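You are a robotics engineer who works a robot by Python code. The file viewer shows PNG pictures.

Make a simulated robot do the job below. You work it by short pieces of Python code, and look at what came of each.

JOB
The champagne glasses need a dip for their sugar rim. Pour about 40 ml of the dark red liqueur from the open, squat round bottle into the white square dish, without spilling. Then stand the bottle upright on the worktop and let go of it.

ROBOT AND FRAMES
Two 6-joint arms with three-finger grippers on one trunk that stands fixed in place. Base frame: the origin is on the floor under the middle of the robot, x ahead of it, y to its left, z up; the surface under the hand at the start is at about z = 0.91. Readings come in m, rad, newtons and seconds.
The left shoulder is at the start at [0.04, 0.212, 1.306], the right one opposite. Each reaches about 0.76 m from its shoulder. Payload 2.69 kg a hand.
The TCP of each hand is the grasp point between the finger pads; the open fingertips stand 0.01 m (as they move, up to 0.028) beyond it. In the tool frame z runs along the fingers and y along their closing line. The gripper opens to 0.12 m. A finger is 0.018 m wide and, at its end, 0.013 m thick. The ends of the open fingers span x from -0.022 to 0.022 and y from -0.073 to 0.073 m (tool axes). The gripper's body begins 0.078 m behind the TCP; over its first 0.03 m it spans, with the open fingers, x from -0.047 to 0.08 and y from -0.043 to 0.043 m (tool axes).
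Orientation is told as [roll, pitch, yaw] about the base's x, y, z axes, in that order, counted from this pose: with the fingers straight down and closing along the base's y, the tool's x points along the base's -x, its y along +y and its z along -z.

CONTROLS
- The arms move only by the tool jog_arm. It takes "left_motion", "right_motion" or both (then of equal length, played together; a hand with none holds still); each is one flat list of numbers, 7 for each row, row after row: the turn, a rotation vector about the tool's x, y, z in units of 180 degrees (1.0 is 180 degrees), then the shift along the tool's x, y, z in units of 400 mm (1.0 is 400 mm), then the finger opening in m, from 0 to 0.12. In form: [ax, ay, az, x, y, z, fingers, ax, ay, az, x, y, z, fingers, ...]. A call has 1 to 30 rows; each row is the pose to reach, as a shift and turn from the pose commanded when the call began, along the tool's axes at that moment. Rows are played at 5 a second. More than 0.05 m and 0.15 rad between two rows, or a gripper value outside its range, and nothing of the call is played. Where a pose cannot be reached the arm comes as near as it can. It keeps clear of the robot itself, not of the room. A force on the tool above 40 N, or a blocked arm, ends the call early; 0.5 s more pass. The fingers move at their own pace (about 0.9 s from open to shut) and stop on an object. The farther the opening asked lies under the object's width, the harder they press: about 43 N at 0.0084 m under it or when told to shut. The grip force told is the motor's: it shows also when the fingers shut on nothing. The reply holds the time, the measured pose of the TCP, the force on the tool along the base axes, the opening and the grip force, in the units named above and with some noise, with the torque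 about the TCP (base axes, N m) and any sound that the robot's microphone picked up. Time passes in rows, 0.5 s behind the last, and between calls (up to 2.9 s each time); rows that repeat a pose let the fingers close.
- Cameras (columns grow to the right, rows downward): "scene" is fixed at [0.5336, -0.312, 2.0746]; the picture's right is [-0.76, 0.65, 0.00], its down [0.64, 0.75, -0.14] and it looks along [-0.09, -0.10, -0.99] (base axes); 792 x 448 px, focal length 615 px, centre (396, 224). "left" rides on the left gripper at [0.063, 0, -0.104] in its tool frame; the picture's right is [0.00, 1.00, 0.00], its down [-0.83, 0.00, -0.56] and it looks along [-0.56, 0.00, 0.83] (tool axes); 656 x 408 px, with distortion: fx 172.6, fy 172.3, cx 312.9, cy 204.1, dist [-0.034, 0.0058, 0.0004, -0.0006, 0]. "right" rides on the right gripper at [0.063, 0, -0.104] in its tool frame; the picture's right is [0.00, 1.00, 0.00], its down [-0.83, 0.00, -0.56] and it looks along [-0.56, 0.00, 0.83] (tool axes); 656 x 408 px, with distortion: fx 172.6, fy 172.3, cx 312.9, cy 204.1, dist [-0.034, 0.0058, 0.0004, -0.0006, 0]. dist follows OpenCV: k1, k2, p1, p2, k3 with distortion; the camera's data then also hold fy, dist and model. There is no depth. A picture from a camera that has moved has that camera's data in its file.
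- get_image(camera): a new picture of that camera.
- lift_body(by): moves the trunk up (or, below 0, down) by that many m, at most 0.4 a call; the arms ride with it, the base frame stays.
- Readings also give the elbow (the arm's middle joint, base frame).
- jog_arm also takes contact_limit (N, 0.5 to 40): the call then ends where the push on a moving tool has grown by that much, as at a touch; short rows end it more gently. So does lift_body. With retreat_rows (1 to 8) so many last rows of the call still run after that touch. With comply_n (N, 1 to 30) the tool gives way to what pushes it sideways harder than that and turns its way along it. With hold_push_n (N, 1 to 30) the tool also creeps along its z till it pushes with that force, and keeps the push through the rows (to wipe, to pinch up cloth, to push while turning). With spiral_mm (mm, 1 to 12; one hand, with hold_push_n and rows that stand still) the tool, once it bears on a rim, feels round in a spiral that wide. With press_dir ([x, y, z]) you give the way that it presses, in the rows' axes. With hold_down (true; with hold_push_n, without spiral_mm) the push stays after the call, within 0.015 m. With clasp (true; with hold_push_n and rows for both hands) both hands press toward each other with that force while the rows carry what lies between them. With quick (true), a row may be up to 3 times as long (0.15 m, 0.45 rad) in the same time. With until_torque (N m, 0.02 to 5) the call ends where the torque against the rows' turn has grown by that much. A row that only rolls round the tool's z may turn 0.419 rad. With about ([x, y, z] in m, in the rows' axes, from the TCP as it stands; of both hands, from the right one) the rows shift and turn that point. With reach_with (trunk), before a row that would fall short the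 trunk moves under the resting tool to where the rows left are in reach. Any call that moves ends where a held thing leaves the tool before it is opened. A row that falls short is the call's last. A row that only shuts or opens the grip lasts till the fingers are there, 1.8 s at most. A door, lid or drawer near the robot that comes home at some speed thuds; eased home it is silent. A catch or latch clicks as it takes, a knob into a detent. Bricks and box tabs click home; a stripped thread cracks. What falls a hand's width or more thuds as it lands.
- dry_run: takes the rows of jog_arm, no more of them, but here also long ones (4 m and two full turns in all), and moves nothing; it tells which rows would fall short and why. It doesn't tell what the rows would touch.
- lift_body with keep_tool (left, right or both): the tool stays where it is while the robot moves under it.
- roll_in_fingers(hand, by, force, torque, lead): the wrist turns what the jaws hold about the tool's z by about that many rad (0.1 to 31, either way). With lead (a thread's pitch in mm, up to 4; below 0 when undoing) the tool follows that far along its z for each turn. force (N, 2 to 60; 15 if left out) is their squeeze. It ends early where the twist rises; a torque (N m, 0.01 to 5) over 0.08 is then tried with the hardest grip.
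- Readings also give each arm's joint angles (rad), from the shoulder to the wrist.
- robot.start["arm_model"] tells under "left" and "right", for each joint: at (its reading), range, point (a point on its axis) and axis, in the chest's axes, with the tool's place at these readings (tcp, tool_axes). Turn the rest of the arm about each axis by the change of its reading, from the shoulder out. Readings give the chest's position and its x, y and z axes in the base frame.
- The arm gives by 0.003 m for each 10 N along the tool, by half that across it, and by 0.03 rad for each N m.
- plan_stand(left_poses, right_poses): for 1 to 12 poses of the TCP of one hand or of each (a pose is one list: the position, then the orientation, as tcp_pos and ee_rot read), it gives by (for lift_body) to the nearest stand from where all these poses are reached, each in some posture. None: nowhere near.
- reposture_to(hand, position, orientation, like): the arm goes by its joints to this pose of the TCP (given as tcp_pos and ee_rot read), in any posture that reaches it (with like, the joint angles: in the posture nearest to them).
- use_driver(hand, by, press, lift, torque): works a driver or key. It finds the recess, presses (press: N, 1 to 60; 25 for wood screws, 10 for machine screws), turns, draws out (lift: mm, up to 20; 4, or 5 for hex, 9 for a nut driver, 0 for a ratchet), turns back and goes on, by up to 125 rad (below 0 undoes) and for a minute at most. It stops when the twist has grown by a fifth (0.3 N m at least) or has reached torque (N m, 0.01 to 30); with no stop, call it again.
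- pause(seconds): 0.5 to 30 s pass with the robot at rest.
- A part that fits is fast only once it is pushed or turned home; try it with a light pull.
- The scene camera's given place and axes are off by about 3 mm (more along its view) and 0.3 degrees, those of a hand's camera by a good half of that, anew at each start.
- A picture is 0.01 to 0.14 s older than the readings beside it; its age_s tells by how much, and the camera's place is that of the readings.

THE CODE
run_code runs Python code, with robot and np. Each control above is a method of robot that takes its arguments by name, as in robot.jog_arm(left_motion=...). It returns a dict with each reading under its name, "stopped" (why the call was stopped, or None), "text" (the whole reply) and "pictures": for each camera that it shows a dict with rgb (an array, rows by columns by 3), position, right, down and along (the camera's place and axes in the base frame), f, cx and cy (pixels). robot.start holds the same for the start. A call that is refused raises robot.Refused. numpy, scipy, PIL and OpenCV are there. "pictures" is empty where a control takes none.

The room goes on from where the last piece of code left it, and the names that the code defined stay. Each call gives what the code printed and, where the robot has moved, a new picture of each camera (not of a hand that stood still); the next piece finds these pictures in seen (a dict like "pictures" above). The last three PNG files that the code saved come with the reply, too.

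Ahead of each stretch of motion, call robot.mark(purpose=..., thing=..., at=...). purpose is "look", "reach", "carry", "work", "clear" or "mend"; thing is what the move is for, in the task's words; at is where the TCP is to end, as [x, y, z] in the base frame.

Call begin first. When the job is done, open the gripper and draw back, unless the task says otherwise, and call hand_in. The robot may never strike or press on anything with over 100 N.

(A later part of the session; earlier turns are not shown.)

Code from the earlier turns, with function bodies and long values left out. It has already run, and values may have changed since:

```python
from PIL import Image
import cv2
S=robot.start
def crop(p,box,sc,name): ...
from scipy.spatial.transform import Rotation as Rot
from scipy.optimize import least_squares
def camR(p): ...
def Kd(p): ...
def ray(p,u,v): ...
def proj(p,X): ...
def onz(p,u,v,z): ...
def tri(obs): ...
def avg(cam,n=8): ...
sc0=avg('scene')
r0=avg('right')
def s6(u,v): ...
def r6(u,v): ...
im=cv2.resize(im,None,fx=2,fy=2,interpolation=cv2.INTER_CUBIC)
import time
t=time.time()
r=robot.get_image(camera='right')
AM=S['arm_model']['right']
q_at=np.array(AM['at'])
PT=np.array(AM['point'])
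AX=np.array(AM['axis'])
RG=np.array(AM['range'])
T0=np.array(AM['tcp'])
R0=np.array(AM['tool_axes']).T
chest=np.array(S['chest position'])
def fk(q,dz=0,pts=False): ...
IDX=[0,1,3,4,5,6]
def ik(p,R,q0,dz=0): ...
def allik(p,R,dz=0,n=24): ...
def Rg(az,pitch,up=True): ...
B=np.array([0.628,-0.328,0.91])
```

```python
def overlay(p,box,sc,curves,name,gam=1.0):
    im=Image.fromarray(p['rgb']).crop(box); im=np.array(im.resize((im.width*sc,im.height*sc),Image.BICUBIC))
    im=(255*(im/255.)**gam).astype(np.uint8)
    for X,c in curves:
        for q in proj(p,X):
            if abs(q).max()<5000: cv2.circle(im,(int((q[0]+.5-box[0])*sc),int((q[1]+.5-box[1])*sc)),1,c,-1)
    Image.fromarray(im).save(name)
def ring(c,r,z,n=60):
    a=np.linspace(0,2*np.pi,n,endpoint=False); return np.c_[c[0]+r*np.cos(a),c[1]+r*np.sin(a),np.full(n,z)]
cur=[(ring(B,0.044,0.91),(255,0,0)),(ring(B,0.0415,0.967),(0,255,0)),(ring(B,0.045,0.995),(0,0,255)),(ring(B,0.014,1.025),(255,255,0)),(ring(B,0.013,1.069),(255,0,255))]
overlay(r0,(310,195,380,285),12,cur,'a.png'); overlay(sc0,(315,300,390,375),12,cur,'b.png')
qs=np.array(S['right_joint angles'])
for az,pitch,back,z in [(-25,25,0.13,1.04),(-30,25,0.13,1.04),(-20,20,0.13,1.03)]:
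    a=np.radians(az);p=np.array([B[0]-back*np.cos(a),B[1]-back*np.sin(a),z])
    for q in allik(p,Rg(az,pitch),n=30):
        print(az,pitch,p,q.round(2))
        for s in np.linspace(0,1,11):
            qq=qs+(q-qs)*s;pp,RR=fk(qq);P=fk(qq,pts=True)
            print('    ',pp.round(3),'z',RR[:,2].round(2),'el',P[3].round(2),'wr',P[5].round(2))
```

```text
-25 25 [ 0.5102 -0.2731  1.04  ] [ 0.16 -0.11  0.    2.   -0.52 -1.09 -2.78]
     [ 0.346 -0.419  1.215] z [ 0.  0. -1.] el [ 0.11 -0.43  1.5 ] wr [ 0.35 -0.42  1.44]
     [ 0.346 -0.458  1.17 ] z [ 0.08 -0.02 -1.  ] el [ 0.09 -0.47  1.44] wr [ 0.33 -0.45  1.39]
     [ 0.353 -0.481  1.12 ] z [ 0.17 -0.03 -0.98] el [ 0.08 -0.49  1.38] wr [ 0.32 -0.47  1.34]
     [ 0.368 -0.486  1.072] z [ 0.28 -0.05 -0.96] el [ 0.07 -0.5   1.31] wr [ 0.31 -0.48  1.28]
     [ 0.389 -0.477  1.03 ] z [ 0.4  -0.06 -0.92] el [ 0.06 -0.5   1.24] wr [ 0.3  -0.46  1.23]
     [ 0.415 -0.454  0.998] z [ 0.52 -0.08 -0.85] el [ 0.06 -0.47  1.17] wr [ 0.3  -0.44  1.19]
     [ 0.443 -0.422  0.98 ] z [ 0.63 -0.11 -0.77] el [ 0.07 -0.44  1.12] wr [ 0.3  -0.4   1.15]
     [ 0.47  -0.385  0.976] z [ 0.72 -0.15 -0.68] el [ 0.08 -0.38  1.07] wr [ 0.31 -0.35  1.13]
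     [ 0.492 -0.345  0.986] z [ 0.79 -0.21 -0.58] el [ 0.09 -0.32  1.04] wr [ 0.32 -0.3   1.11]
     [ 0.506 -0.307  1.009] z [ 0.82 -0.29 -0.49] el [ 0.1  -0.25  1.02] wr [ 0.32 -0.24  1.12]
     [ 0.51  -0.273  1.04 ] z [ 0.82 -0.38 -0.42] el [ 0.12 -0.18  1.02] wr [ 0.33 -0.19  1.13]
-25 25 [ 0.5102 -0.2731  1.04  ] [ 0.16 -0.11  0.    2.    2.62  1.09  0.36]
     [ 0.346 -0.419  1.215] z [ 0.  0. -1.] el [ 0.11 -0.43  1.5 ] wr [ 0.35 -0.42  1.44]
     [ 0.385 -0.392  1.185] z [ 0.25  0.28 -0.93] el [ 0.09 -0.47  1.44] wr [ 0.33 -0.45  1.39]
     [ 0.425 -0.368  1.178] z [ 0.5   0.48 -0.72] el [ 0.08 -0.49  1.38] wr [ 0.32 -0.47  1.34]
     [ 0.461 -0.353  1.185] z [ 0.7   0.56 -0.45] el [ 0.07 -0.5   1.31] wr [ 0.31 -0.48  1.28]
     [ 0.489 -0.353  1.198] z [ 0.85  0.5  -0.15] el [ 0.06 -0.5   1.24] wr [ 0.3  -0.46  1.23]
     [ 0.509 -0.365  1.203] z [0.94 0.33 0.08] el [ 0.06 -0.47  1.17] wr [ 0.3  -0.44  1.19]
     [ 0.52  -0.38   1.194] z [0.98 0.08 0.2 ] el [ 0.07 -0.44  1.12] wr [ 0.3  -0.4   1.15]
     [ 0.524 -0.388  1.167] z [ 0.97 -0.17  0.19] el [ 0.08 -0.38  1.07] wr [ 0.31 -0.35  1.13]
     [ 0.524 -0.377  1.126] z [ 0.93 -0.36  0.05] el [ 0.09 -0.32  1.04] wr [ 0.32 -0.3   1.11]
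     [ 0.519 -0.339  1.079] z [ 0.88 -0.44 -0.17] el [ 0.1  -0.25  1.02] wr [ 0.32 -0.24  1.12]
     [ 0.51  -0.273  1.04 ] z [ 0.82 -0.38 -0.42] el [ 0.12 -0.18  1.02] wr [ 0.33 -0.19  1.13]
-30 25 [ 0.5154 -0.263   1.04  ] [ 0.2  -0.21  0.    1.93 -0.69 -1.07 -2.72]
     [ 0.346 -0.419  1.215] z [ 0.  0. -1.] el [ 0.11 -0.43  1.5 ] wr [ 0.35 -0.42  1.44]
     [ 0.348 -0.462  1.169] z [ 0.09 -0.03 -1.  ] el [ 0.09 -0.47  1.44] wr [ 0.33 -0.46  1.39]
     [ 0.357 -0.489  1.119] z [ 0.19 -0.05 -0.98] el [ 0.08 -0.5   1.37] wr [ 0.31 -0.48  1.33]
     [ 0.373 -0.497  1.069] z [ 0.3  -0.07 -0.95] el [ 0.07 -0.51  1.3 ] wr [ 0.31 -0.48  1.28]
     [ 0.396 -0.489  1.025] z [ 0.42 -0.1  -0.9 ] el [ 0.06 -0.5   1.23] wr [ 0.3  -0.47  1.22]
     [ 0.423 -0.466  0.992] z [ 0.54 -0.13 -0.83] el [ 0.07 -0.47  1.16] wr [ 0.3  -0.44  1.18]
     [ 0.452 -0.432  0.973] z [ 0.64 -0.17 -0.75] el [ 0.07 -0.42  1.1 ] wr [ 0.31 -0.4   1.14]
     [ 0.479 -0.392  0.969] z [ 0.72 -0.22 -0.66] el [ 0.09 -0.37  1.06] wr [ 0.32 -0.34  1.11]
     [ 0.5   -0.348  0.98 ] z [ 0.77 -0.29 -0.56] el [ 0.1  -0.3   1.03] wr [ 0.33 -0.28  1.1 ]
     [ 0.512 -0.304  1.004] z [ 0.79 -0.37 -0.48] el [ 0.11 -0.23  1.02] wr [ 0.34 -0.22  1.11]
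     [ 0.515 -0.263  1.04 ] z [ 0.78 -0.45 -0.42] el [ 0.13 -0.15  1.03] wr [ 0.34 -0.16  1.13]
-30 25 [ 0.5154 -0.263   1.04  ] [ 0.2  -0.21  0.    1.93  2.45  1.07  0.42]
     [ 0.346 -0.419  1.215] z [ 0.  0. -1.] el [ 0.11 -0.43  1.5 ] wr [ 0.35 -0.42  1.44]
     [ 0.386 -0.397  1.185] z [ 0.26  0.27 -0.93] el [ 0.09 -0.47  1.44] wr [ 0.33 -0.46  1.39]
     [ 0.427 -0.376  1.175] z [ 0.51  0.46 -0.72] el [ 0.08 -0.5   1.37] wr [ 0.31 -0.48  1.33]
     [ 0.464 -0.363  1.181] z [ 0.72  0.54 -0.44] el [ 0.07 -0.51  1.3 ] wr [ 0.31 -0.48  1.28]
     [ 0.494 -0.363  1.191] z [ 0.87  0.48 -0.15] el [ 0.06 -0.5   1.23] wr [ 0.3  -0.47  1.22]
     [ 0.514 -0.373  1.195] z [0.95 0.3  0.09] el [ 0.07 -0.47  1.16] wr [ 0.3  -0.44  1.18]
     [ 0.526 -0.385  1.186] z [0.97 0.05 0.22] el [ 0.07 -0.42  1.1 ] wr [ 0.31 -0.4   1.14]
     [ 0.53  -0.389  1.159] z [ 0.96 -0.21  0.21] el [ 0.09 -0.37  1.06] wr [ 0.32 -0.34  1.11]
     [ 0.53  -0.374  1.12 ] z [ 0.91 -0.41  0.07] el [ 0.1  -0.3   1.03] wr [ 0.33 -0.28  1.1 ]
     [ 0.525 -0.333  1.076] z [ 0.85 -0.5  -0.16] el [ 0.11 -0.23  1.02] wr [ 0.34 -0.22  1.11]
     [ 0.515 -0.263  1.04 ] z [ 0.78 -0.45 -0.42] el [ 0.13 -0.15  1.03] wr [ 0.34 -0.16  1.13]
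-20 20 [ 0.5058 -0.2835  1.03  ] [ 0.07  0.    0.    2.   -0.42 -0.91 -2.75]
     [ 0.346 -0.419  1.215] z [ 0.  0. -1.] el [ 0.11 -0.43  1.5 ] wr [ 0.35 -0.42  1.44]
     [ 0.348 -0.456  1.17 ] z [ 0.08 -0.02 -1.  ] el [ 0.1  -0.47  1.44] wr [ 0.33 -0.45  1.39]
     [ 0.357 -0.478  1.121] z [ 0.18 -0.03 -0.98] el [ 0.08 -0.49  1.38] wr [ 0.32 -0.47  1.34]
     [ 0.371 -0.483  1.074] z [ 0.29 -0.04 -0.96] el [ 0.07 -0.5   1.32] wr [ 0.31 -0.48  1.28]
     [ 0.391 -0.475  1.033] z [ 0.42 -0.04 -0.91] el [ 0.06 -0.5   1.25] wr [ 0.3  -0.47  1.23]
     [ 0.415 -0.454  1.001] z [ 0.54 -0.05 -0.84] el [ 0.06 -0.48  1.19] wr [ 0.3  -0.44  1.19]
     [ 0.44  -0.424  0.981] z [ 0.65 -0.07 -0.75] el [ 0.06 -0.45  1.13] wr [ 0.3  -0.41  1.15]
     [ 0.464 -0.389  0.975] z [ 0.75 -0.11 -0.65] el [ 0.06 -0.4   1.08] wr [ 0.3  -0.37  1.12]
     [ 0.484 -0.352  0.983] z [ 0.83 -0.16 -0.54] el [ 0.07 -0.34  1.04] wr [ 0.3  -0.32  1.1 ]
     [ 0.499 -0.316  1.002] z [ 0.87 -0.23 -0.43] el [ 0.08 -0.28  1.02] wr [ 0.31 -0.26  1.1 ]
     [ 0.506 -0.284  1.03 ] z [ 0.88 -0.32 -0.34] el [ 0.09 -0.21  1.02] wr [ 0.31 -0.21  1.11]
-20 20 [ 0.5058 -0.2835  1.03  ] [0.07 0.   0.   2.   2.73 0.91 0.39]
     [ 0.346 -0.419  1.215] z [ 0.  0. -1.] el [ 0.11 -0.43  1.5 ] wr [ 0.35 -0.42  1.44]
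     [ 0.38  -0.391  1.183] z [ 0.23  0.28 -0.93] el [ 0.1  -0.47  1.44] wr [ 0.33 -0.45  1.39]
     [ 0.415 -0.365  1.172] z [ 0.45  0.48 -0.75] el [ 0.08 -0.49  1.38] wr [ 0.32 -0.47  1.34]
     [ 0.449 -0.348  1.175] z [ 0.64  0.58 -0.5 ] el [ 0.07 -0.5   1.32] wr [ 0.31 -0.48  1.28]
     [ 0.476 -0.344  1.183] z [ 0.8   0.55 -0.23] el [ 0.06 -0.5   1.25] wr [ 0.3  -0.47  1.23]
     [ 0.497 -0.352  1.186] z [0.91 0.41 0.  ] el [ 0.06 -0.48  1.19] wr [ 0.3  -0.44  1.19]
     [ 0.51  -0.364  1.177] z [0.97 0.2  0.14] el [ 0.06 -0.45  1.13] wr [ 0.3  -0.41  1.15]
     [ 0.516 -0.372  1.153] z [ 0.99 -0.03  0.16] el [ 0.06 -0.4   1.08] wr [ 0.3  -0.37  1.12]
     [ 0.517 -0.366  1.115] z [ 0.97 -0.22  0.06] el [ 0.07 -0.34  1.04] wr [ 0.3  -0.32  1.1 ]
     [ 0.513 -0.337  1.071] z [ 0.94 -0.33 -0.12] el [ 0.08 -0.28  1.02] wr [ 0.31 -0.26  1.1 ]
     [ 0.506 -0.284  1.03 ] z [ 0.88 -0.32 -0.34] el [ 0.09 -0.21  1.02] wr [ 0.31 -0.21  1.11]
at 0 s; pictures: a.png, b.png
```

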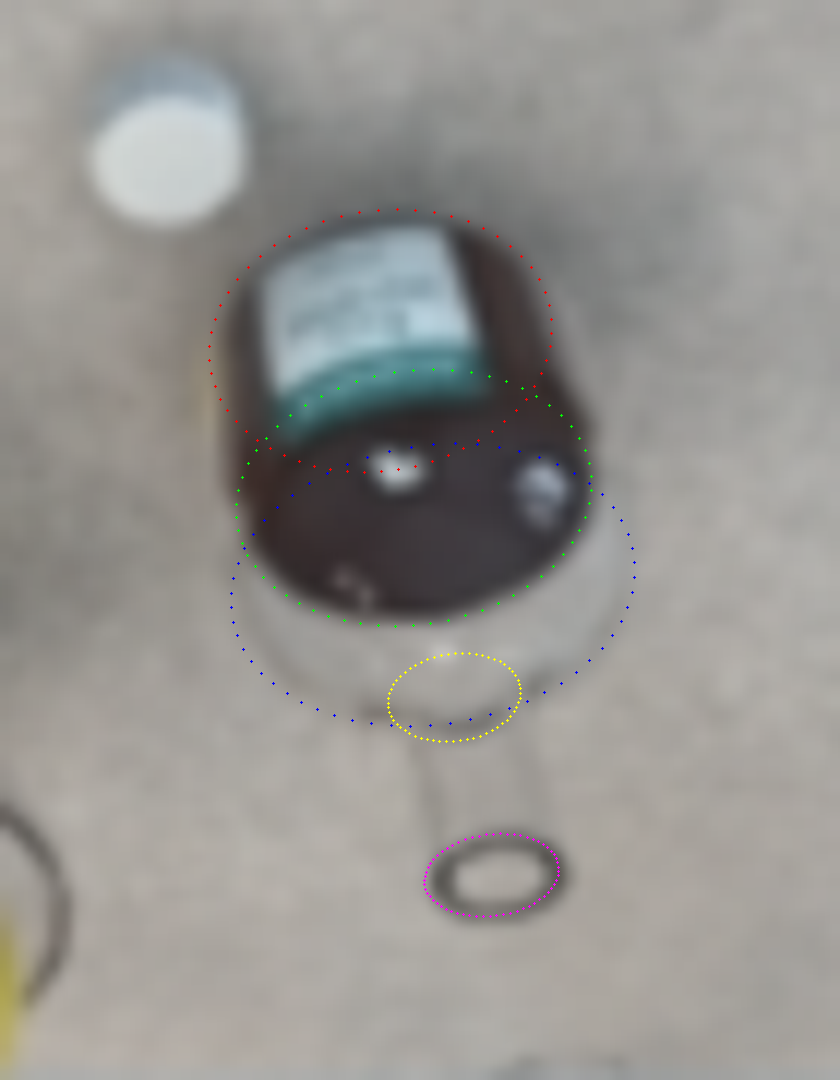

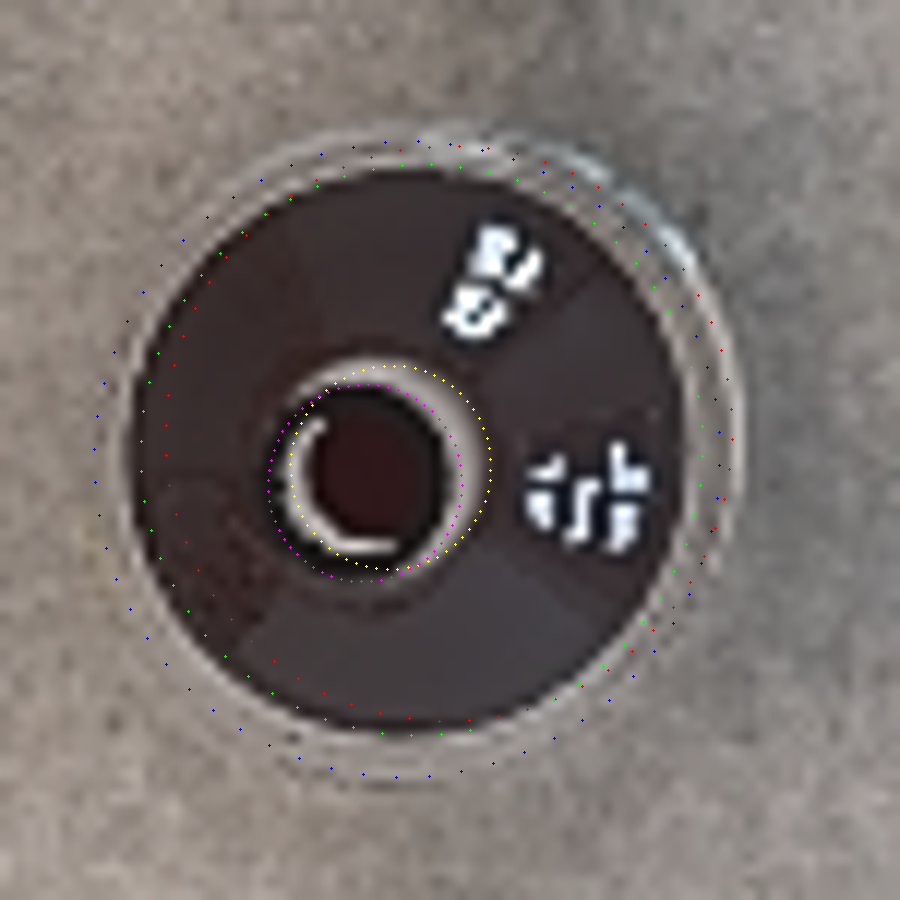

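```python
D=np.array([0.402,-0.595,0.915])
def hdir(az): a=np.radians(az); return np.array([np.cos(a),np.sin(a),0])
def pourR(phi,th,beta,pitch):
    # bottle tilted by th toward azimuth phi; hand turned about the bottle's axis by beta (hand from above when tilted)
    return Rot.from_rotvec(hdir(phi+90)*np.radians(th)).as_matrix()@Rg(phi+90-beta,pitch)
def axis(phi,th): t=np.radians(th); return hdir(phi)*np.sin(t)+[0,0,np.cos(t)]
for az,pitch in [(-22,15),(-25,15),(-25,20)]:
    q,e=ik(B-0.12*hdir(az)+[0,0,0.11],Rg(az,pitch),[0.1,0,0,2,2.6,0.9,0.4]); print('pre',az,pitch,q.round(2),round(e,4),fk(q,pts=True)[3])
    q,e=ik(B+[0,0,0.06],Rg(az,pitch),q); print('grasp',q.round(2),round(e,4),fk(q,pts=True)[[3,5]].ravel())
qg=q
for phi in (-135,-153,-170):
  for beta in (0,15,30):
    q=qg;print(phi,beta)
    for th in (0,45,70,88):
        R=pourR(phi,th,beta,15); p=D-hdir(phi)*0.12; p[2]=1.04
        q,e=ik(p,R,q); print('   ',th,q.round(2),round(e,4),'z',R[:,2].round(2),fk(q,pts=True)[[3,5]].ravel().round(2))
```

```text
pre -22 15 [ 0.06 -0.03  0.    1.88  2.55  0.73  0.53] 0.0 [ 0.0869 -0.2017  1.0154]
grasp [0.45 0.09 0.   1.12 2.32 0.43 0.95] 0.0 [ 0.192  -0.2372  1.0549  0.4306 -0.2483  1.0271]
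pre -25 15 [ 0.09 -0.1   0.    1.85  2.44  0.74  0.58] 0.0 [ 0.0933 -0.1836  1.0177]
grasp [0.47 0.06 0.   1.09 2.2  0.48 1.05] 0.0 [ 0.1966 -0.2299  1.0571  0.4351 -0.2381  1.0271]
pre -25 20 [ 0.12 -0.09  0.    1.89  2.54  0.88  0.48] 0.0 [ 0.1034 -0.1855  1.0196]
grasp [0.48 0.07 0.   1.14 2.44 0.57 0.82] 0.0 [ 0.2004 -0.232   1.0597  0.4403 -0.2405  1.0454]
-135 0
    0 [0.12 0.55 0.   1.72 2.64 1.   1.07] 0.0 z [ 0.68 -0.68 -0.26] [ 0.1  -0.36  1.06  0.34 -0.36  1.1 ]
    45 [-0.    0.66  0.    1.72  2.64  0.75  2.  ] 0.0 z [ 0.81 -0.55 -0.18] [ 0.07 -0.39  1.08  0.31 -0.39  1.08]
    70 [-0.04  0.67  0.    1.66  2.43  0.6   2.63] 0.0 z [ 0.85 -0.51 -0.09] [ 0.06 -0.39  1.07  0.3  -0.4   1.06]
    88 [-0.04  0.65  0.    1.63  2.32  0.58  3.  ] 0.0086 z [ 0.87 -0.5  -0.01] [ 0.06 -0.39  1.07  0.3  -0.4   1.05]
-135 15
    0 [0.29 0.37 0.   1.58 2.37 1.18 1.11] 0.0 z [ 0.48 -0.84 -0.26] [ 0.14 -0.32  1.05  0.38 -0.33  1.1 ]
    45 [0.15 0.59 0.   1.75 2.81 1.1  1.8 ] 0.0 z [ 0.66 -0.66 -0.36] [ 0.11 -0.37  1.07  0.34 -0.37  1.12]
    70 [0.04 0.69 0.   1.77 2.86 0.9  2.31] 0.0043 z [ 0.77 -0.55 -0.32] [ 0.08 -0.4   1.08  0.32 -0.39  1.11]
    88 [-0.03  0.76  0.    1.75  2.86  0.74  2.71] 0.0 z [ 0.84 -0.48 -0.26] [ 0.06 -0.41  1.09  0.3  -0.4   1.1 ]
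-135 30
    0 [0.47 0.25 0.   1.34 2.14 1.34 1.24] 0.0 z [ 0.25 -0.93 -0.26] [ 0.19 -0.28  1.07  0.43 -0.3   1.1 ]
    45 [0.35 0.51 0.   1.68 2.84 1.4  1.71] 0.0 z [ 0.48 -0.7  -0.52] [ 0.15 -0.35  1.07  0.38 -0.36  1.16]
    70 [0.23 0.54 0.   1.73 2.86 1.22 2.16] 0.0326 z [ 0.65 -0.54 -0.54] [ 0.13 -0.36  1.07  0.36 -0.36  1.13]
    88 [0.05 0.66 0.   1.76 2.86 0.91 2.64] 0.0446 z [ 0.76 -0.42 -0.49] [ 0.08 -0.39  1.08  0.32 -0.38  1.1 ]
-153 0
    0 [0.41 0.39 0.   1.37 2.35 1.12 1.17] 0.0 z [ 0.44 -0.86 -0.26] [ 0.18 -0.32  1.07  0.41 -0.35  1.1 ]
    45 [0.27 0.47 0.   1.47 2.41 0.93 2.  ] 0.0 z [ 0.6  -0.78 -0.18] [ 0.14 -0.35  1.06  0.38 -0.37  1.08]
    70 [0.23 0.48 0.   1.44 2.27 0.81 2.57] 0.0 z [ 0.66 -0.75 -0.09] [ 0.13 -0.35  1.06  0.36 -0.38  1.06]
    88 [0.22 0.47 0.   1.39 2.12 0.76 3.  ] 0.0025 z [ 0.67 -0.74 -0.01] [ 0.12 -0.34  1.06  0.36 -0.38  1.05]
-153 15
    0 [0.62 0.28 0.   1.06 2.12 1.27 1.35] 0.0 z [ 0.2  -0.94 -0.26] [ 0.23 -0.29  1.09  0.46 -0.33  1.1 ]
    45 [0.44 0.42 0.   1.41 2.51 1.2  1.89] 0.0 z [ 0.43 -0.83 -0.36] [ 0.18 -0.33  1.08  0.41 -0.36  1.12]
    70 [0.32 0.5  0.   1.51 2.63 1.07 2.32] 0.0 z [ 0.56 -0.76 -0.32] [ 0.15 -0.35  1.07  0.38 -0.37  1.11]
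    88 [0.25 0.54 0.   1.53 2.62 0.94 2.69] 0.0 z [ 0.65 -0.72 -0.26] [ 0.13 -0.36  1.07  0.37 -0.38  1.1 ]
-153 30
    0 [1.06 0.22 0.   0.21 1.89 1.34 1.81] 0.0007 z [-0.05 -0.96 -0.26] [ 0.3  -0.28  1.19  0.52 -0.33  1.1 ]
    45 [0.64 0.38 0.   1.24 2.55 1.41 1.88] 0.0 z [ 0.24 -0.82 -0.52] [ 0.22 -0.32  1.1   0.46 -0.36  1.16]
    70 [0.47 0.52 0.   1.47 2.86 1.32 2.21] 0.0 z [ 0.45 -0.71 -0.54] [ 0.18 -0.36  1.09  0.41 -0.38  1.16]
    88 [0.35 0.56 0.   1.54 2.86 1.15 2.56] 0.0147 z [ 0.6  -0.64 -0.49] [ 0.15 -0.37  1.08  0.39 -0.39  1.14]
-170 0
    0 [0.76 0.32 0.   0.79 2.09 1.19 1.46] 0.0 z [ 0.17 -0.95 -0.26] [ 0.25 -0.3   1.12  0.48 -0.36  1.1 ]
    45 [0.56 0.38 0.   1.05 2.14 1.05 2.18] 0.0 z [ 0.35 -0.92 -0.18] [ 0.21 -0.32  1.09  0.44 -0.37  1.08]
    70 [0.51 0.38 0.   1.05 2.02 0.97 2.72] 0.0 z [ 0.41 -0.91 -0.09] [ 0.2  -0.32  1.08  0.43 -0.37  1.06]
    88 [0.47 0.39 0.   1.1  2.01 0.95 3.  ] 0.0131 z [ 0.42 -0.91 -0.01] [ 0.19 -0.32  1.08  0.42 -0.37  1.06]
-170 15
    0 [1.07 0.28 0.   0.21 1.92 1.25 1.78] 0.0179 z [-0.08 -0.96 -0.26] [ 0.3  -0.29  1.2   0.51 -0.36  1.11]
    45 [0.76 0.35 0.   0.87 2.25 1.23 2.15] 0.0 z [ 0.17 -0.92 -0.36] [ 0.25 -0.31  1.13  0.48 -0.37  1.12]
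    70 [0.6  0.4  0.   1.1  2.35 1.15 2.51] 0.0 z [ 0.32 -0.89 -0.32] [ 0.22 -0.33  1.1   0.45 -0.38  1.11]
    88 [0.51 0.43 0.   1.18 2.34 1.05 2.84] 0.0 z [ 0.41 -0.88 -0.26] [ 0.19 -0.33  1.09  0.43 -0.38  1.1 ]
-170 30
    0 [1.11 0.28 0.   0.21 1.99 1.38 1.81] 0.0525 z [-0.33 -0.91 -0.26] [ 0.3  -0.29  1.2   0.52 -0.36  1.12]
    45 [1.12 0.34 0.   0.3  2.26 1.24 2.31] 0.0 z [-0.01 -0.85 -0.52] [ 0.3  -0.31  1.21  0.52 -0.39  1.16]
    70 [0.74 0.43 0.   1.03 2.59 1.31 2.41] 0.0 z [ 0.22 -0.81 -0.54] [ 0.24 -0.33  1.13  0.47 -0.4   1.16]
    88 [0.58 0.5  0.   1.24 2.71 1.22 2.67] 0.0 z [ 0.38 -0.78 -0.49] [ 0.2  -0.35  1.11  0.44 -0.4   1.15]
at 0 s; pictures: none, as the robot has not moved
```

```python
RD=np.diag([-1.,1,-1])
def rpy(R): return Rot.from_matrix(R@RD.T).as_euler('xyz')
def R_of(e): return Rot.from_euler('xyz',e).as_matrix()@RD
AZ,PI=-23,16
pre=B-0.13*hdir(AZ)+[0,0,0.115]; Rpre=Rg(AZ,PI)
q,e=ik(pre,Rpre,[0.1,0,0,2,2.6,0.9,0.4]);print(q,e,pre,rpy(Rpre))
hand=np.array([[x,y,z] for x in(-.025,.025) for y in(-.085,-.06,.06,.085) for z in(-.06,.012)])
md=9
for s in np.linspace(0,1,41):
    pp,RR=fk(qs+(q-qs)*s);H=hand@RR.T+pp
    md=min(md,np.linalg.norm(H[:,:2]-B[:2],axis=1).min())
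print('min dist to bottle axis',md)
assert md>0.07
robot.mark(purpose='reach',thing='squat round bottle',at=pre.tolist())
r=robot.reposture_to(hand='right',position=pre.tolist(),orientation=rpy(Rpre).tolist(),like=q.tolist())
print(r['text'])
```

```text
[ 0.0521 -0.0745  0.      1.9312  2.54    0.7811  0.494 ] 1.3218520995830412e-09 [ 0.5083 -0.2772  1.025 ] [0.     1.2915 2.7402]
min dist to bottle axis 0.08421292213060427
clock: 3.6
left_tcp_pos: [0.5522, 0.2131, 1.0134]
left_ee_rot: [0.0, 0.0, 0.0]
left_force: [0.4, -0.3, -0.1]
left_ft_torque: [-0.02, 0.01, 0.03]
left_grip_width: 0.12
left_finger_force: 0.0
left_joint angles: [1.103, 0.0, 0.0, 0.735, 0.0, -1.838, 0.0]
left_elbow: [0.3161, 0.2117, 1.1975]
right_tcp_pos: [0.5091, -0.2772, 1.025]
right_ee_rot: [0.014, 1.293, 2.75]
right_force: [0.3, 0.5, -0.2]
right_ft_torque: [0.04, -0.04, 0.04]
right_grip_width: 0.12
right_finger_force: 0.2
right_joint angles: [0.054, -0.08, 0.0, 1.932, 2.532, 0.784, 0.49]
right_elbow: [0.0813, -0.1893, 1.015]
trunk travel left (down, up): [-0.432, 0.065]
chest position: [0.0008, 0.0002, 1.3059]
chest axes: [[1.0, 0.0, -0.0003], [0.0, 1.0, 0.0], [0.0003, 0.0, 1.0]]
at 4 s; pictures: scene, right
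```

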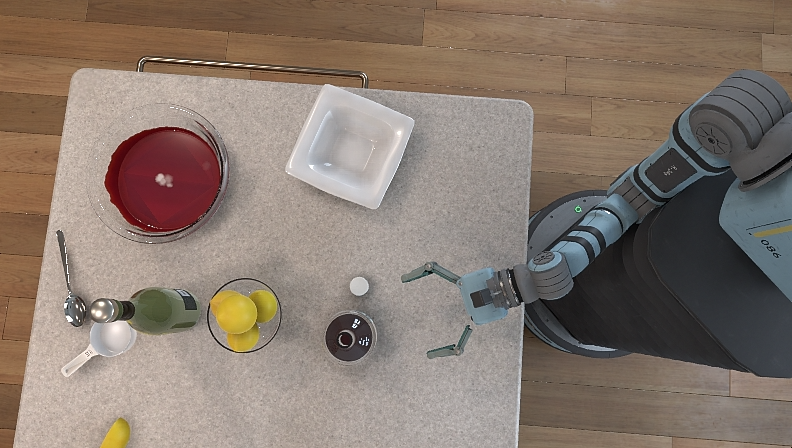

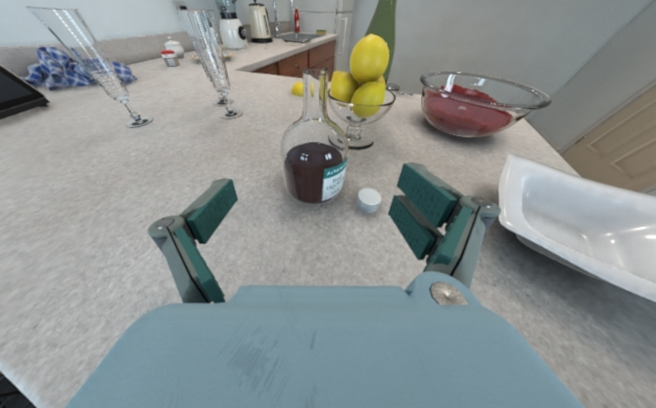

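```python
r1=avg('right',10); sc1=avg('scene',8)
print(r1['position'],camR(r1))
crop(r1,(270,60,390,220),7,'a.png')
overlay(r1,(270,60,390,220),7,cur,'b.png')
crop(r1,(480,140,656,310),6,'c.png')
```

```text
[ 0.4327 -0.2426  1.1151] [[-0.3931 -0.9195  0.0079]
 [-0.7049  0.2958 -0.6448]
 [ 0.5905 -0.2591 -0.7644]]
at 4 s; pictures: a.png, b.png, c.png
```

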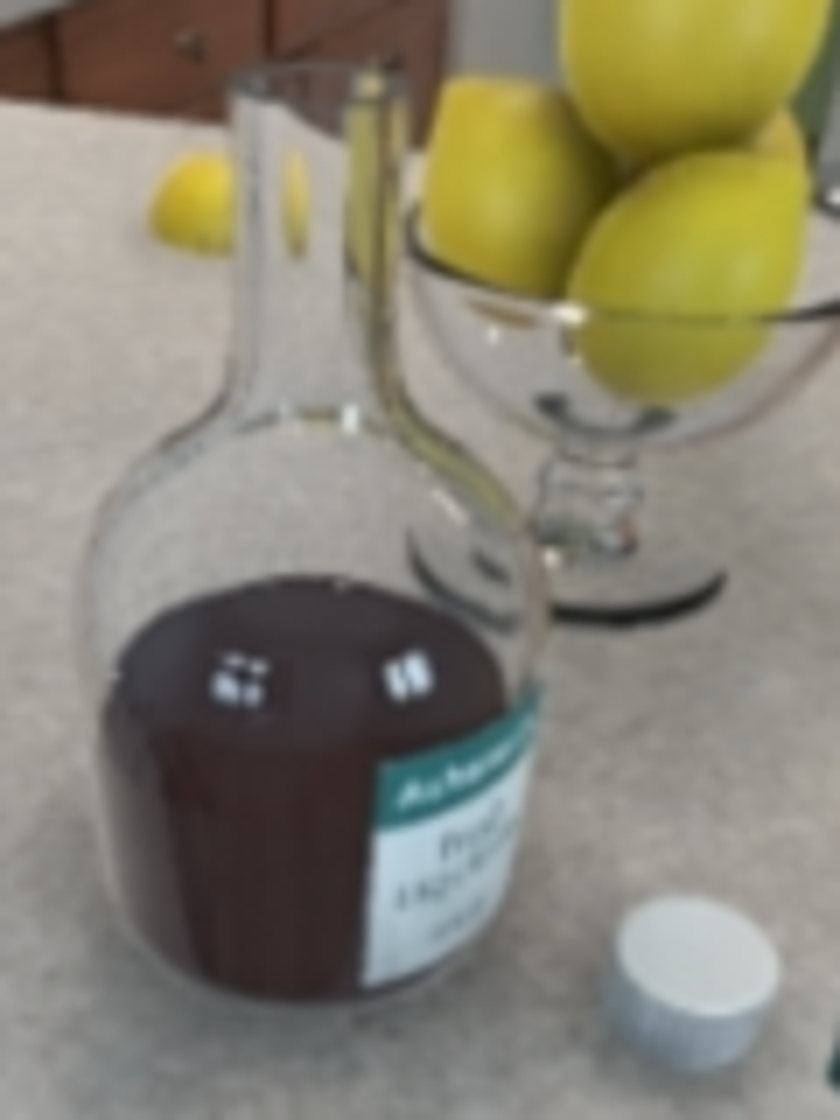

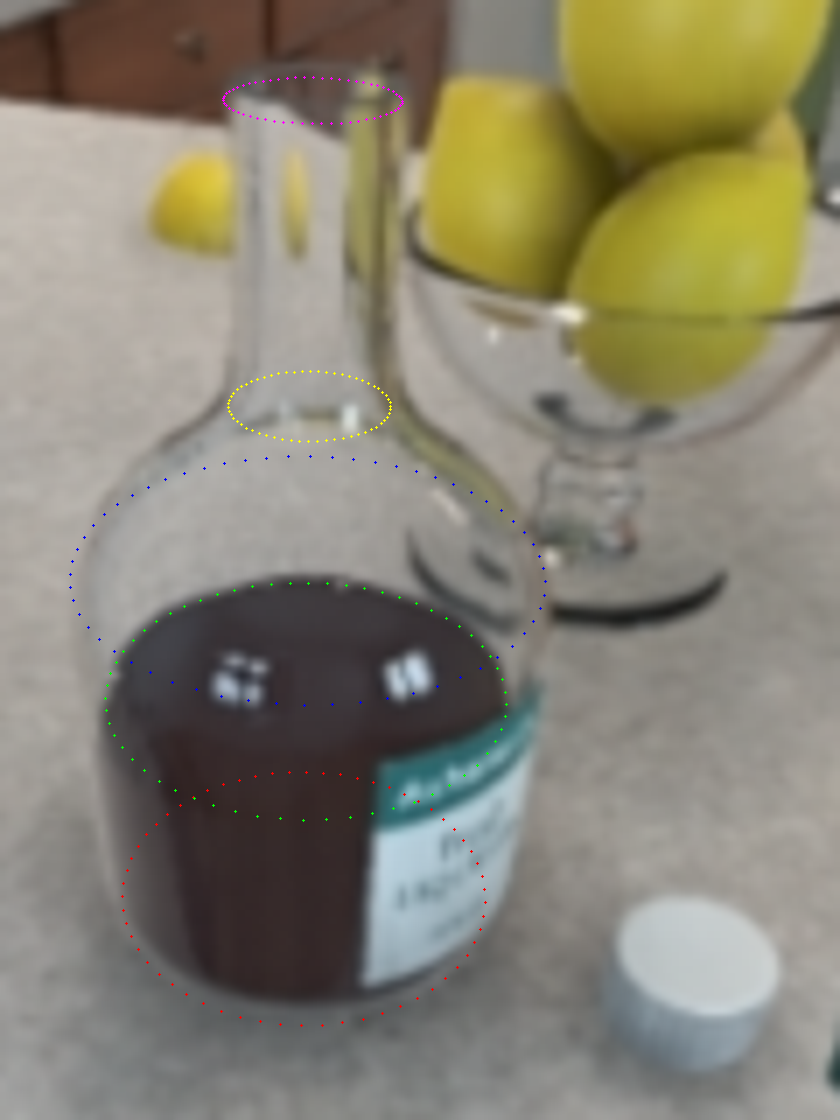

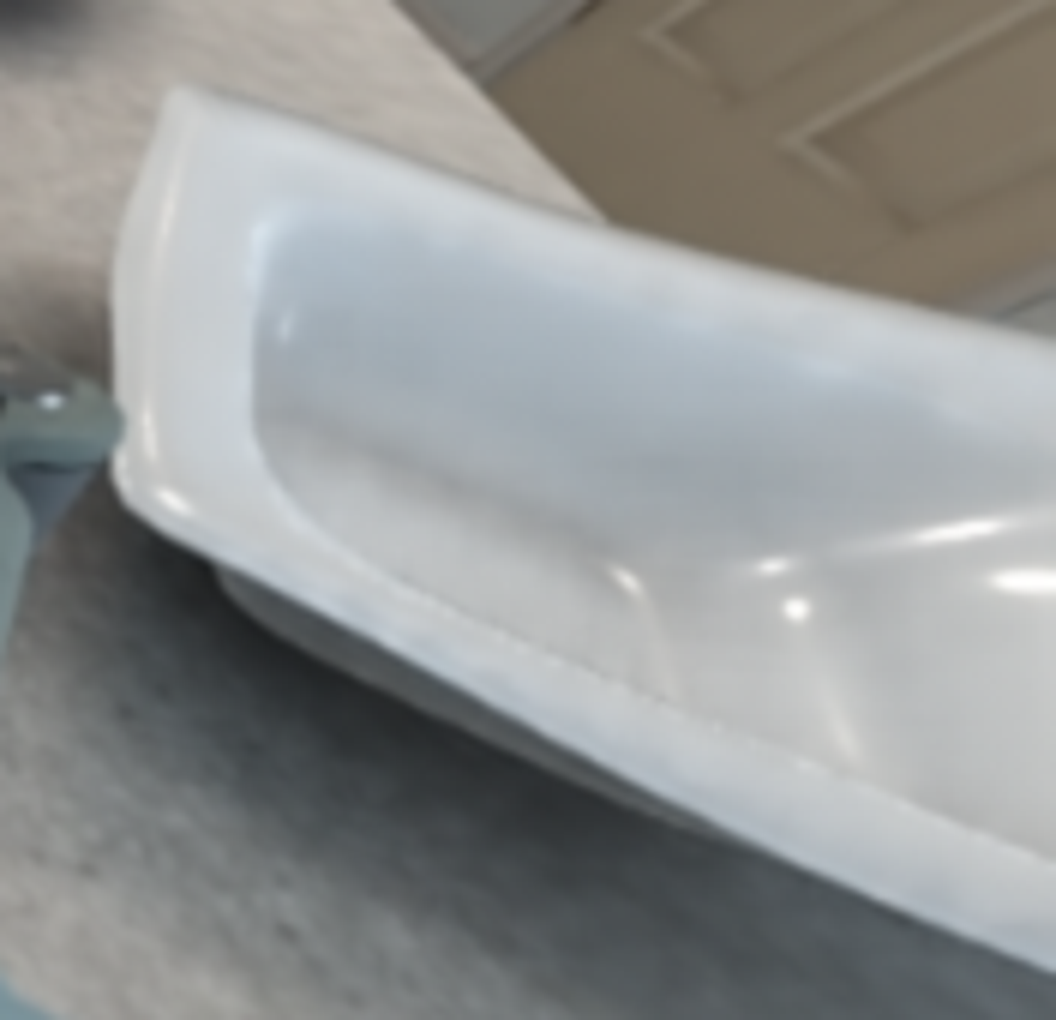

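```python
def a7(u,v): return (r1,270+u/7-.5,60+v/7-.5)
def c6(u,v): return (r1,480+u/6-.5,140+v/6-.5)
print('mouth',tri([(sc0,315+365/12-.5,300+480/12-.5),(r0,310+499/12-.5,195+877/12-.5),a7(318,85)]))
print('cap',tri([(sc0,305+435/8-.5,265+171/8-.5),(r0,310+167/12-.5,195+161/12-.5),a7(697,957)]))
print('C',tri([s6(95,610),c6(178,90)]))
print('Bc',tri([s6(640,832),r6(835,635),c6(125,490)]))
print('A',tri([s6(338,85),r6(98,408)]))
print('D',tri([(sc1,414,119.5),r6(518,120)]))
# silhouette -> (r,z) closest approach of ray to the axis
B=np.array([0.628,-0.3285,0.91])
def rz(o,c=B):
    p,u,v=o;d=ray(p,u,v);o_=p['position'];t=np.dot(c[:2]-o_[:2],d[:2])/np.dot(d[:2],d[:2]);X=o_+t*d
    return round(np.linalg.norm(X[:2]-c[:2]),4),round(X[2],4)
for a,b in [((230,120),(408,120)),((232,250),(402,250)),((228,370),(402,370)),((165,440),(460,440)),((105,500),(520,500)),((80,590),(552,590)),((85,690),(545,690)),((98,820),(524,820)),((115,900),(505,900))]:
    print(rz(a7(*a)),rz(a7(*b)))
crop(sc1,(385,245,545,375),6,'a.png')
crop(sc1,(270,70,430,220),6,'b.png')
for (u,v) in [(402,278),(431,263),(428,355),(459,353),(460,280),(472,324)]:
    X=onz(sc1,u,v,1.045); print((u,v),Rpre.T@(X-pre))
```

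```text
mouth (array([ 0.627 , -0.3279,  1.0707]), [0.0008, 0.0011, 0.0005])
cap (array([ 0.5579, -0.3879,  0.9287]), [0.0011, 0.0017, 0.0007])
C (array([ 0.525 , -0.6366,  0.9612]), [0.0001, 0.0001])
Bc (array([ 0.444 , -0.4721,  0.9655]), [0.0022, 0.0024, 0.0025])
A (array([ 0.3609, -0.7185,  0.9563]), [0.0013, 0.0013])
D (array([ 0.2796, -0.5564,  0.9535]), [0.0023, 0.0023])
(np.float64(0.0126), np.float64(1.0665)) (np.float64(0.0136), np.float64(1.0668))
(np.float64(0.0129), np.float64(1.0492)) (np.float64(0.0138), np.float64(1.0495))
(np.float64(0.0143), np.float64(1.031)) (np.float64(0.015), np.float64(1.0314))
(np.float64(0.0257), np.float64(1.0199)) (np.float64(0.0259), np.float64(1.0206))
(np.float64(0.0372), np.float64(1.0106)) (np.float64(0.0376), np.float64(1.0117))
(np.float64(0.0438), np.float64(0.9943)) (np.float64(0.0459), np.float64(0.9961))
(np.float64(0.0457), np.float64(0.9727)) (np.float64(0.0479), np.float64(0.9749))
(np.float64(0.0471), np.float64(0.9393)) (np.float64(0.0486), np.float64(0.9415))
(np.float64(0.0461), np.float64(0.9142)) (np.float64(0.0478), np.float64(0.9166))
(402, 278) [0.0225 0.0678 0.006 ]
(431, 263) [ 0.0077  0.077  -0.0458]
(428, 355) [ 0.0218 -0.0652  0.0036]
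(459, 353) [ 0.0082 -0.0775 -0.044 ]
(460, 280) [-0.0026  0.0354 -0.0817]
(472, 324) [-0.0015 -0.0393 -0.0779]
at 4 s; pictures: a.png, b.png
```

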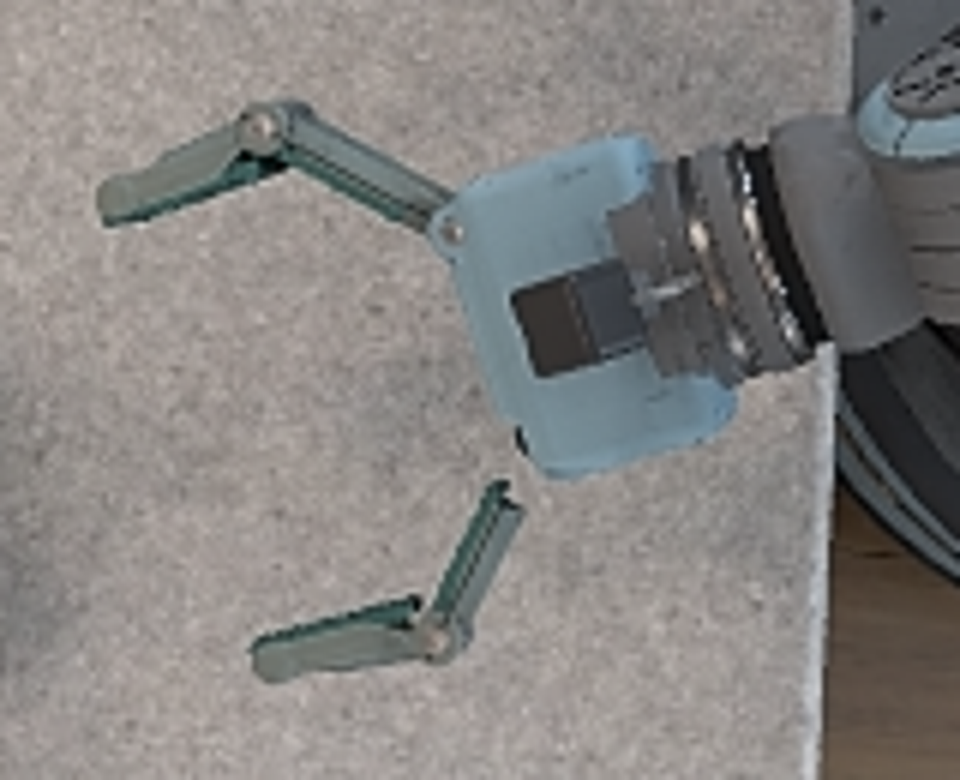

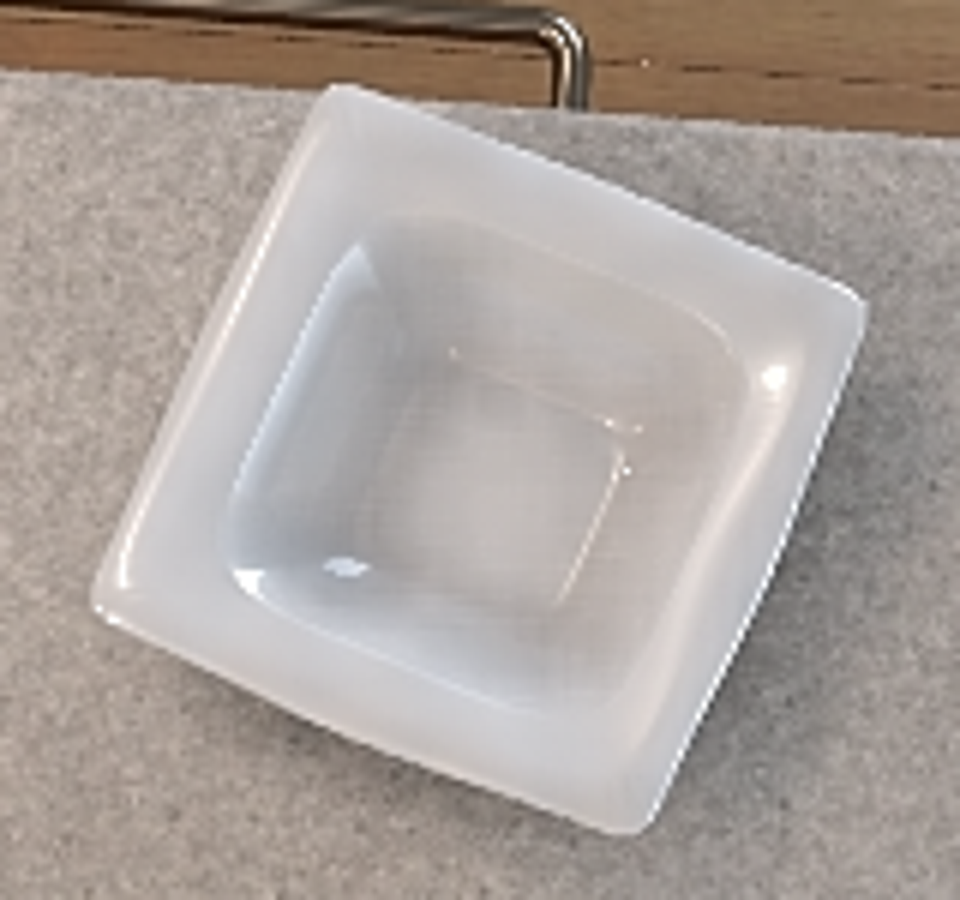

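```python
print('box under wrist',[onz(sc0,u,v,1.37)-np.array(S['right_tcp_pos']) for u,v in [(420,160),(436,178)]])
B=np.array([0.6272,-0.3284,0.91])
cmd=[pre.copy(),Rpre.copy()]
def rows_of(poses,c=None):
    c=c or cmd; out=[]
    for p,R,g in poses:
        out+=list(Rot.from_matrix(c[1].T@R).as_rotvec()/np.pi)+list(c[1].T@(p-c[0])/0.4)+[g]
    return [float(x) for x in out]
LOG=[]
def show(r):
    print({k.replace('right_',''):(np.round(v,4).tolist() if not isinstance(v,(str,type(None))) else v) for k,v in r.items() if k not in('pictures','text') and not k.startswith(('left','chest axes','trunk'))})
def go(poses,quiet=False,**kw):
    r=robot.jog_arm(right_motion=rows_of(poses),**kw); LOG.append(r)
    if r['stopped'] is None: cmd[0],cmd[1]=poses[-1][0].copy(),poses[-1][1].copy()
    else: print('STOPPED',r['text'])
    if not quiet: show(r)
    return r
def sm(s): s=np.clip(s,0,1); return s*s*(3-2*s)
G=B+[0,0,0.054]
ctl=G-0.07*hdir(AZ)+[0,0,0.008]
path=[((1-s)**2*pre+2*s*(1-s)*ctl+s*s*G,Rpre,0.12) for s in sm(np.arange(1,10)/9)]
d=robot.dry_run(right_motion=rows_of(path)); print(d['text'])
robot.mark(purpose='reach',thing='squat round bottle',at=G.tolist())
r=go(path); print(r['pictures'].keys())
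r2=avg('right',8); crop(r2,(180,0,460,290),4,'a.png')
```

```text
box under wrist [array([ 0.0548, -0.006 ,  0.1562]), array([0.0547, 0.0224, 0.1562])]
every row is in reach
{'stopped': None, 'clock': 5.7, 'tcp_pos': [0.6264, -0.3269, 0.9638], 'ee_rot': [0.02, 1.29, 2.758], 'force': [0.0, 0.1, -0.4], 'ft_torque': [0.05, 0.03, -0.01], 'grip_width': 0.12, 'finger_force': 0.0, 'joint angles': [0.454, 0.075, 0.0, 1.103, 2.286, 0.452, 0.972], 'elbow': [0.1943, -0.2329, 1.0565], "right joints allow a turn about the tool's z of": [1.92, -4.014], 'chest position': [0.0009, 0.0001, 1.3059]}
dict_keys([])
at 6 s; pictures: scene, right, a.png
```

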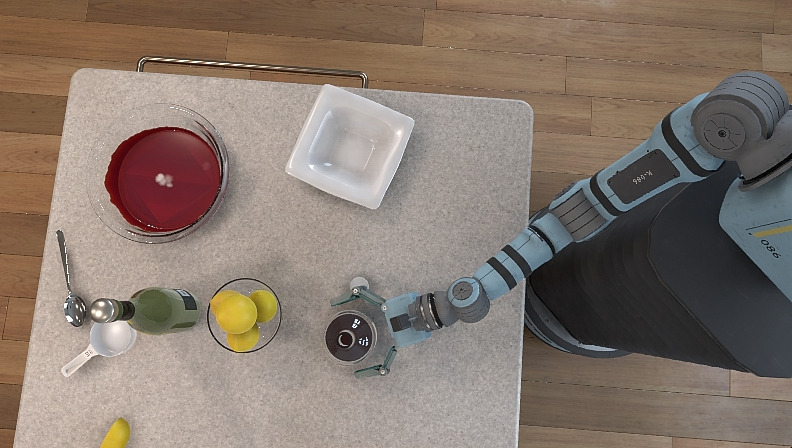

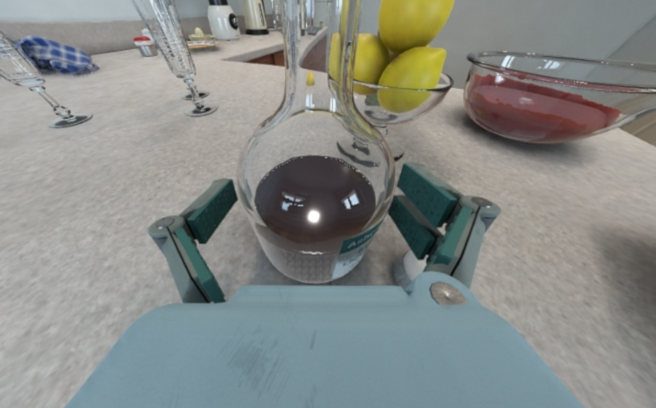

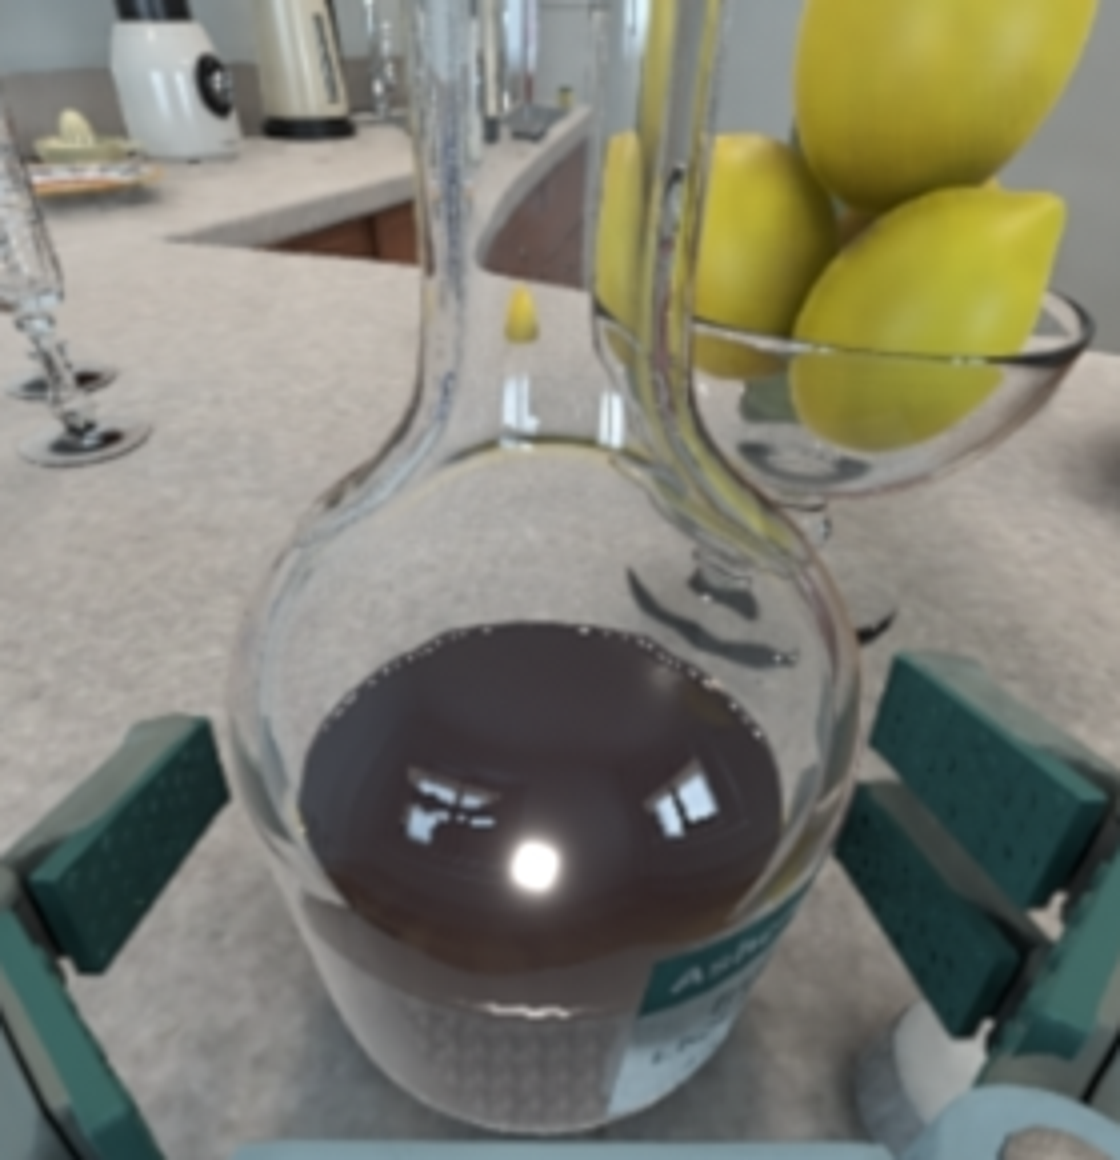

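```python
G2=G+Rpre[:,1]*0.0007
robot.mark(purpose='reach',thing='squat round bottle',at=G2.tolist())
r=go([(G2,Rpre,0.10),(G2,Rpre,0.081),(G2,Rpre,0.081),(G2,Rpre,0.081)]); rg=r
print(r['text'])
r3=avg('right',10); sc3=avg('scene',6)
crop(r3,(180,0,460,290),4,'a.png'); crop(sc3,(305,265,465,395),6,'b.png')
```

```text
{'stopped': None, 'clock': 7.5, 'tcp_pos': [0.6267, -0.3294, 0.9647], 'ee_rot': [-0.014, 1.295, 2.727], 'force': [0.0, 0.7, 1.2], 'mean force': [0.24, 0.89, 0.34], 'ft_torque': [-0.05, -0.06, 0.0], 'grip_width': 0.0922, 'finger_force': 42.7, 'joint angles': [0.456, 0.08, 0.0, 1.101, 2.293, 0.447, 0.977], 'elbow': [0.1964, -0.2351, 1.0545], "right joints allow a turn about the tool's z of": [1.92, -3.84], 'chest position': [0.0006, 0.0004, 1.3059]}
clock: 7.5
left_tcp_pos: [0.552, 0.2133, 1.0135]
left_ee_rot: [0.0, 0.0, 0.0]
left_force: [0.1, 0.3, 1.2]
left_mean force: [0.04, 0.4, 0.1]
left_ft_torque: [0.02, 0.04, 0.01]
left_grip_width: 0.12
left_finger_force: 0.1
left_joint angles: [1.103, 0.0, 0.0, 0.735, 0.0, -1.838, 0.0]
left_elbow: [0.3125, 0.2105, 1.1966]
right_tcp_pos: [0.6267, -0.3294, 0.9647]
right_ee_rot: [-0.014, 1.295, 2.727]
right_force: [0.0, 0.7, 1.2]
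right_mean force: [0.24, 0.89, 0.34]
right_ft_torque: [-0.05, -0.06, 0.0]
right_grip_width: 0.0922
right_finger_force: 42.7
right_joint angles: [0.456, 0.08, 0.0, 1.101, 2.293, 0.447, 0.977]
right_elbow: [0.1964, -0.2351, 1.0545]
right joints allow a turn about the tool's z of: [1.92, -3.84]
trunk travel left (down, up): [-0.432, 0.065]
chest position: [0.0006, 0.0004, 1.3059]
chest axes: [[1.0, 0.0, -0.0002], [0.0, 1.0, -0.0001], [0.0002, 0.0001, 1.0]]
at 8 s; pictures: scene, right, a.png, b.png
```

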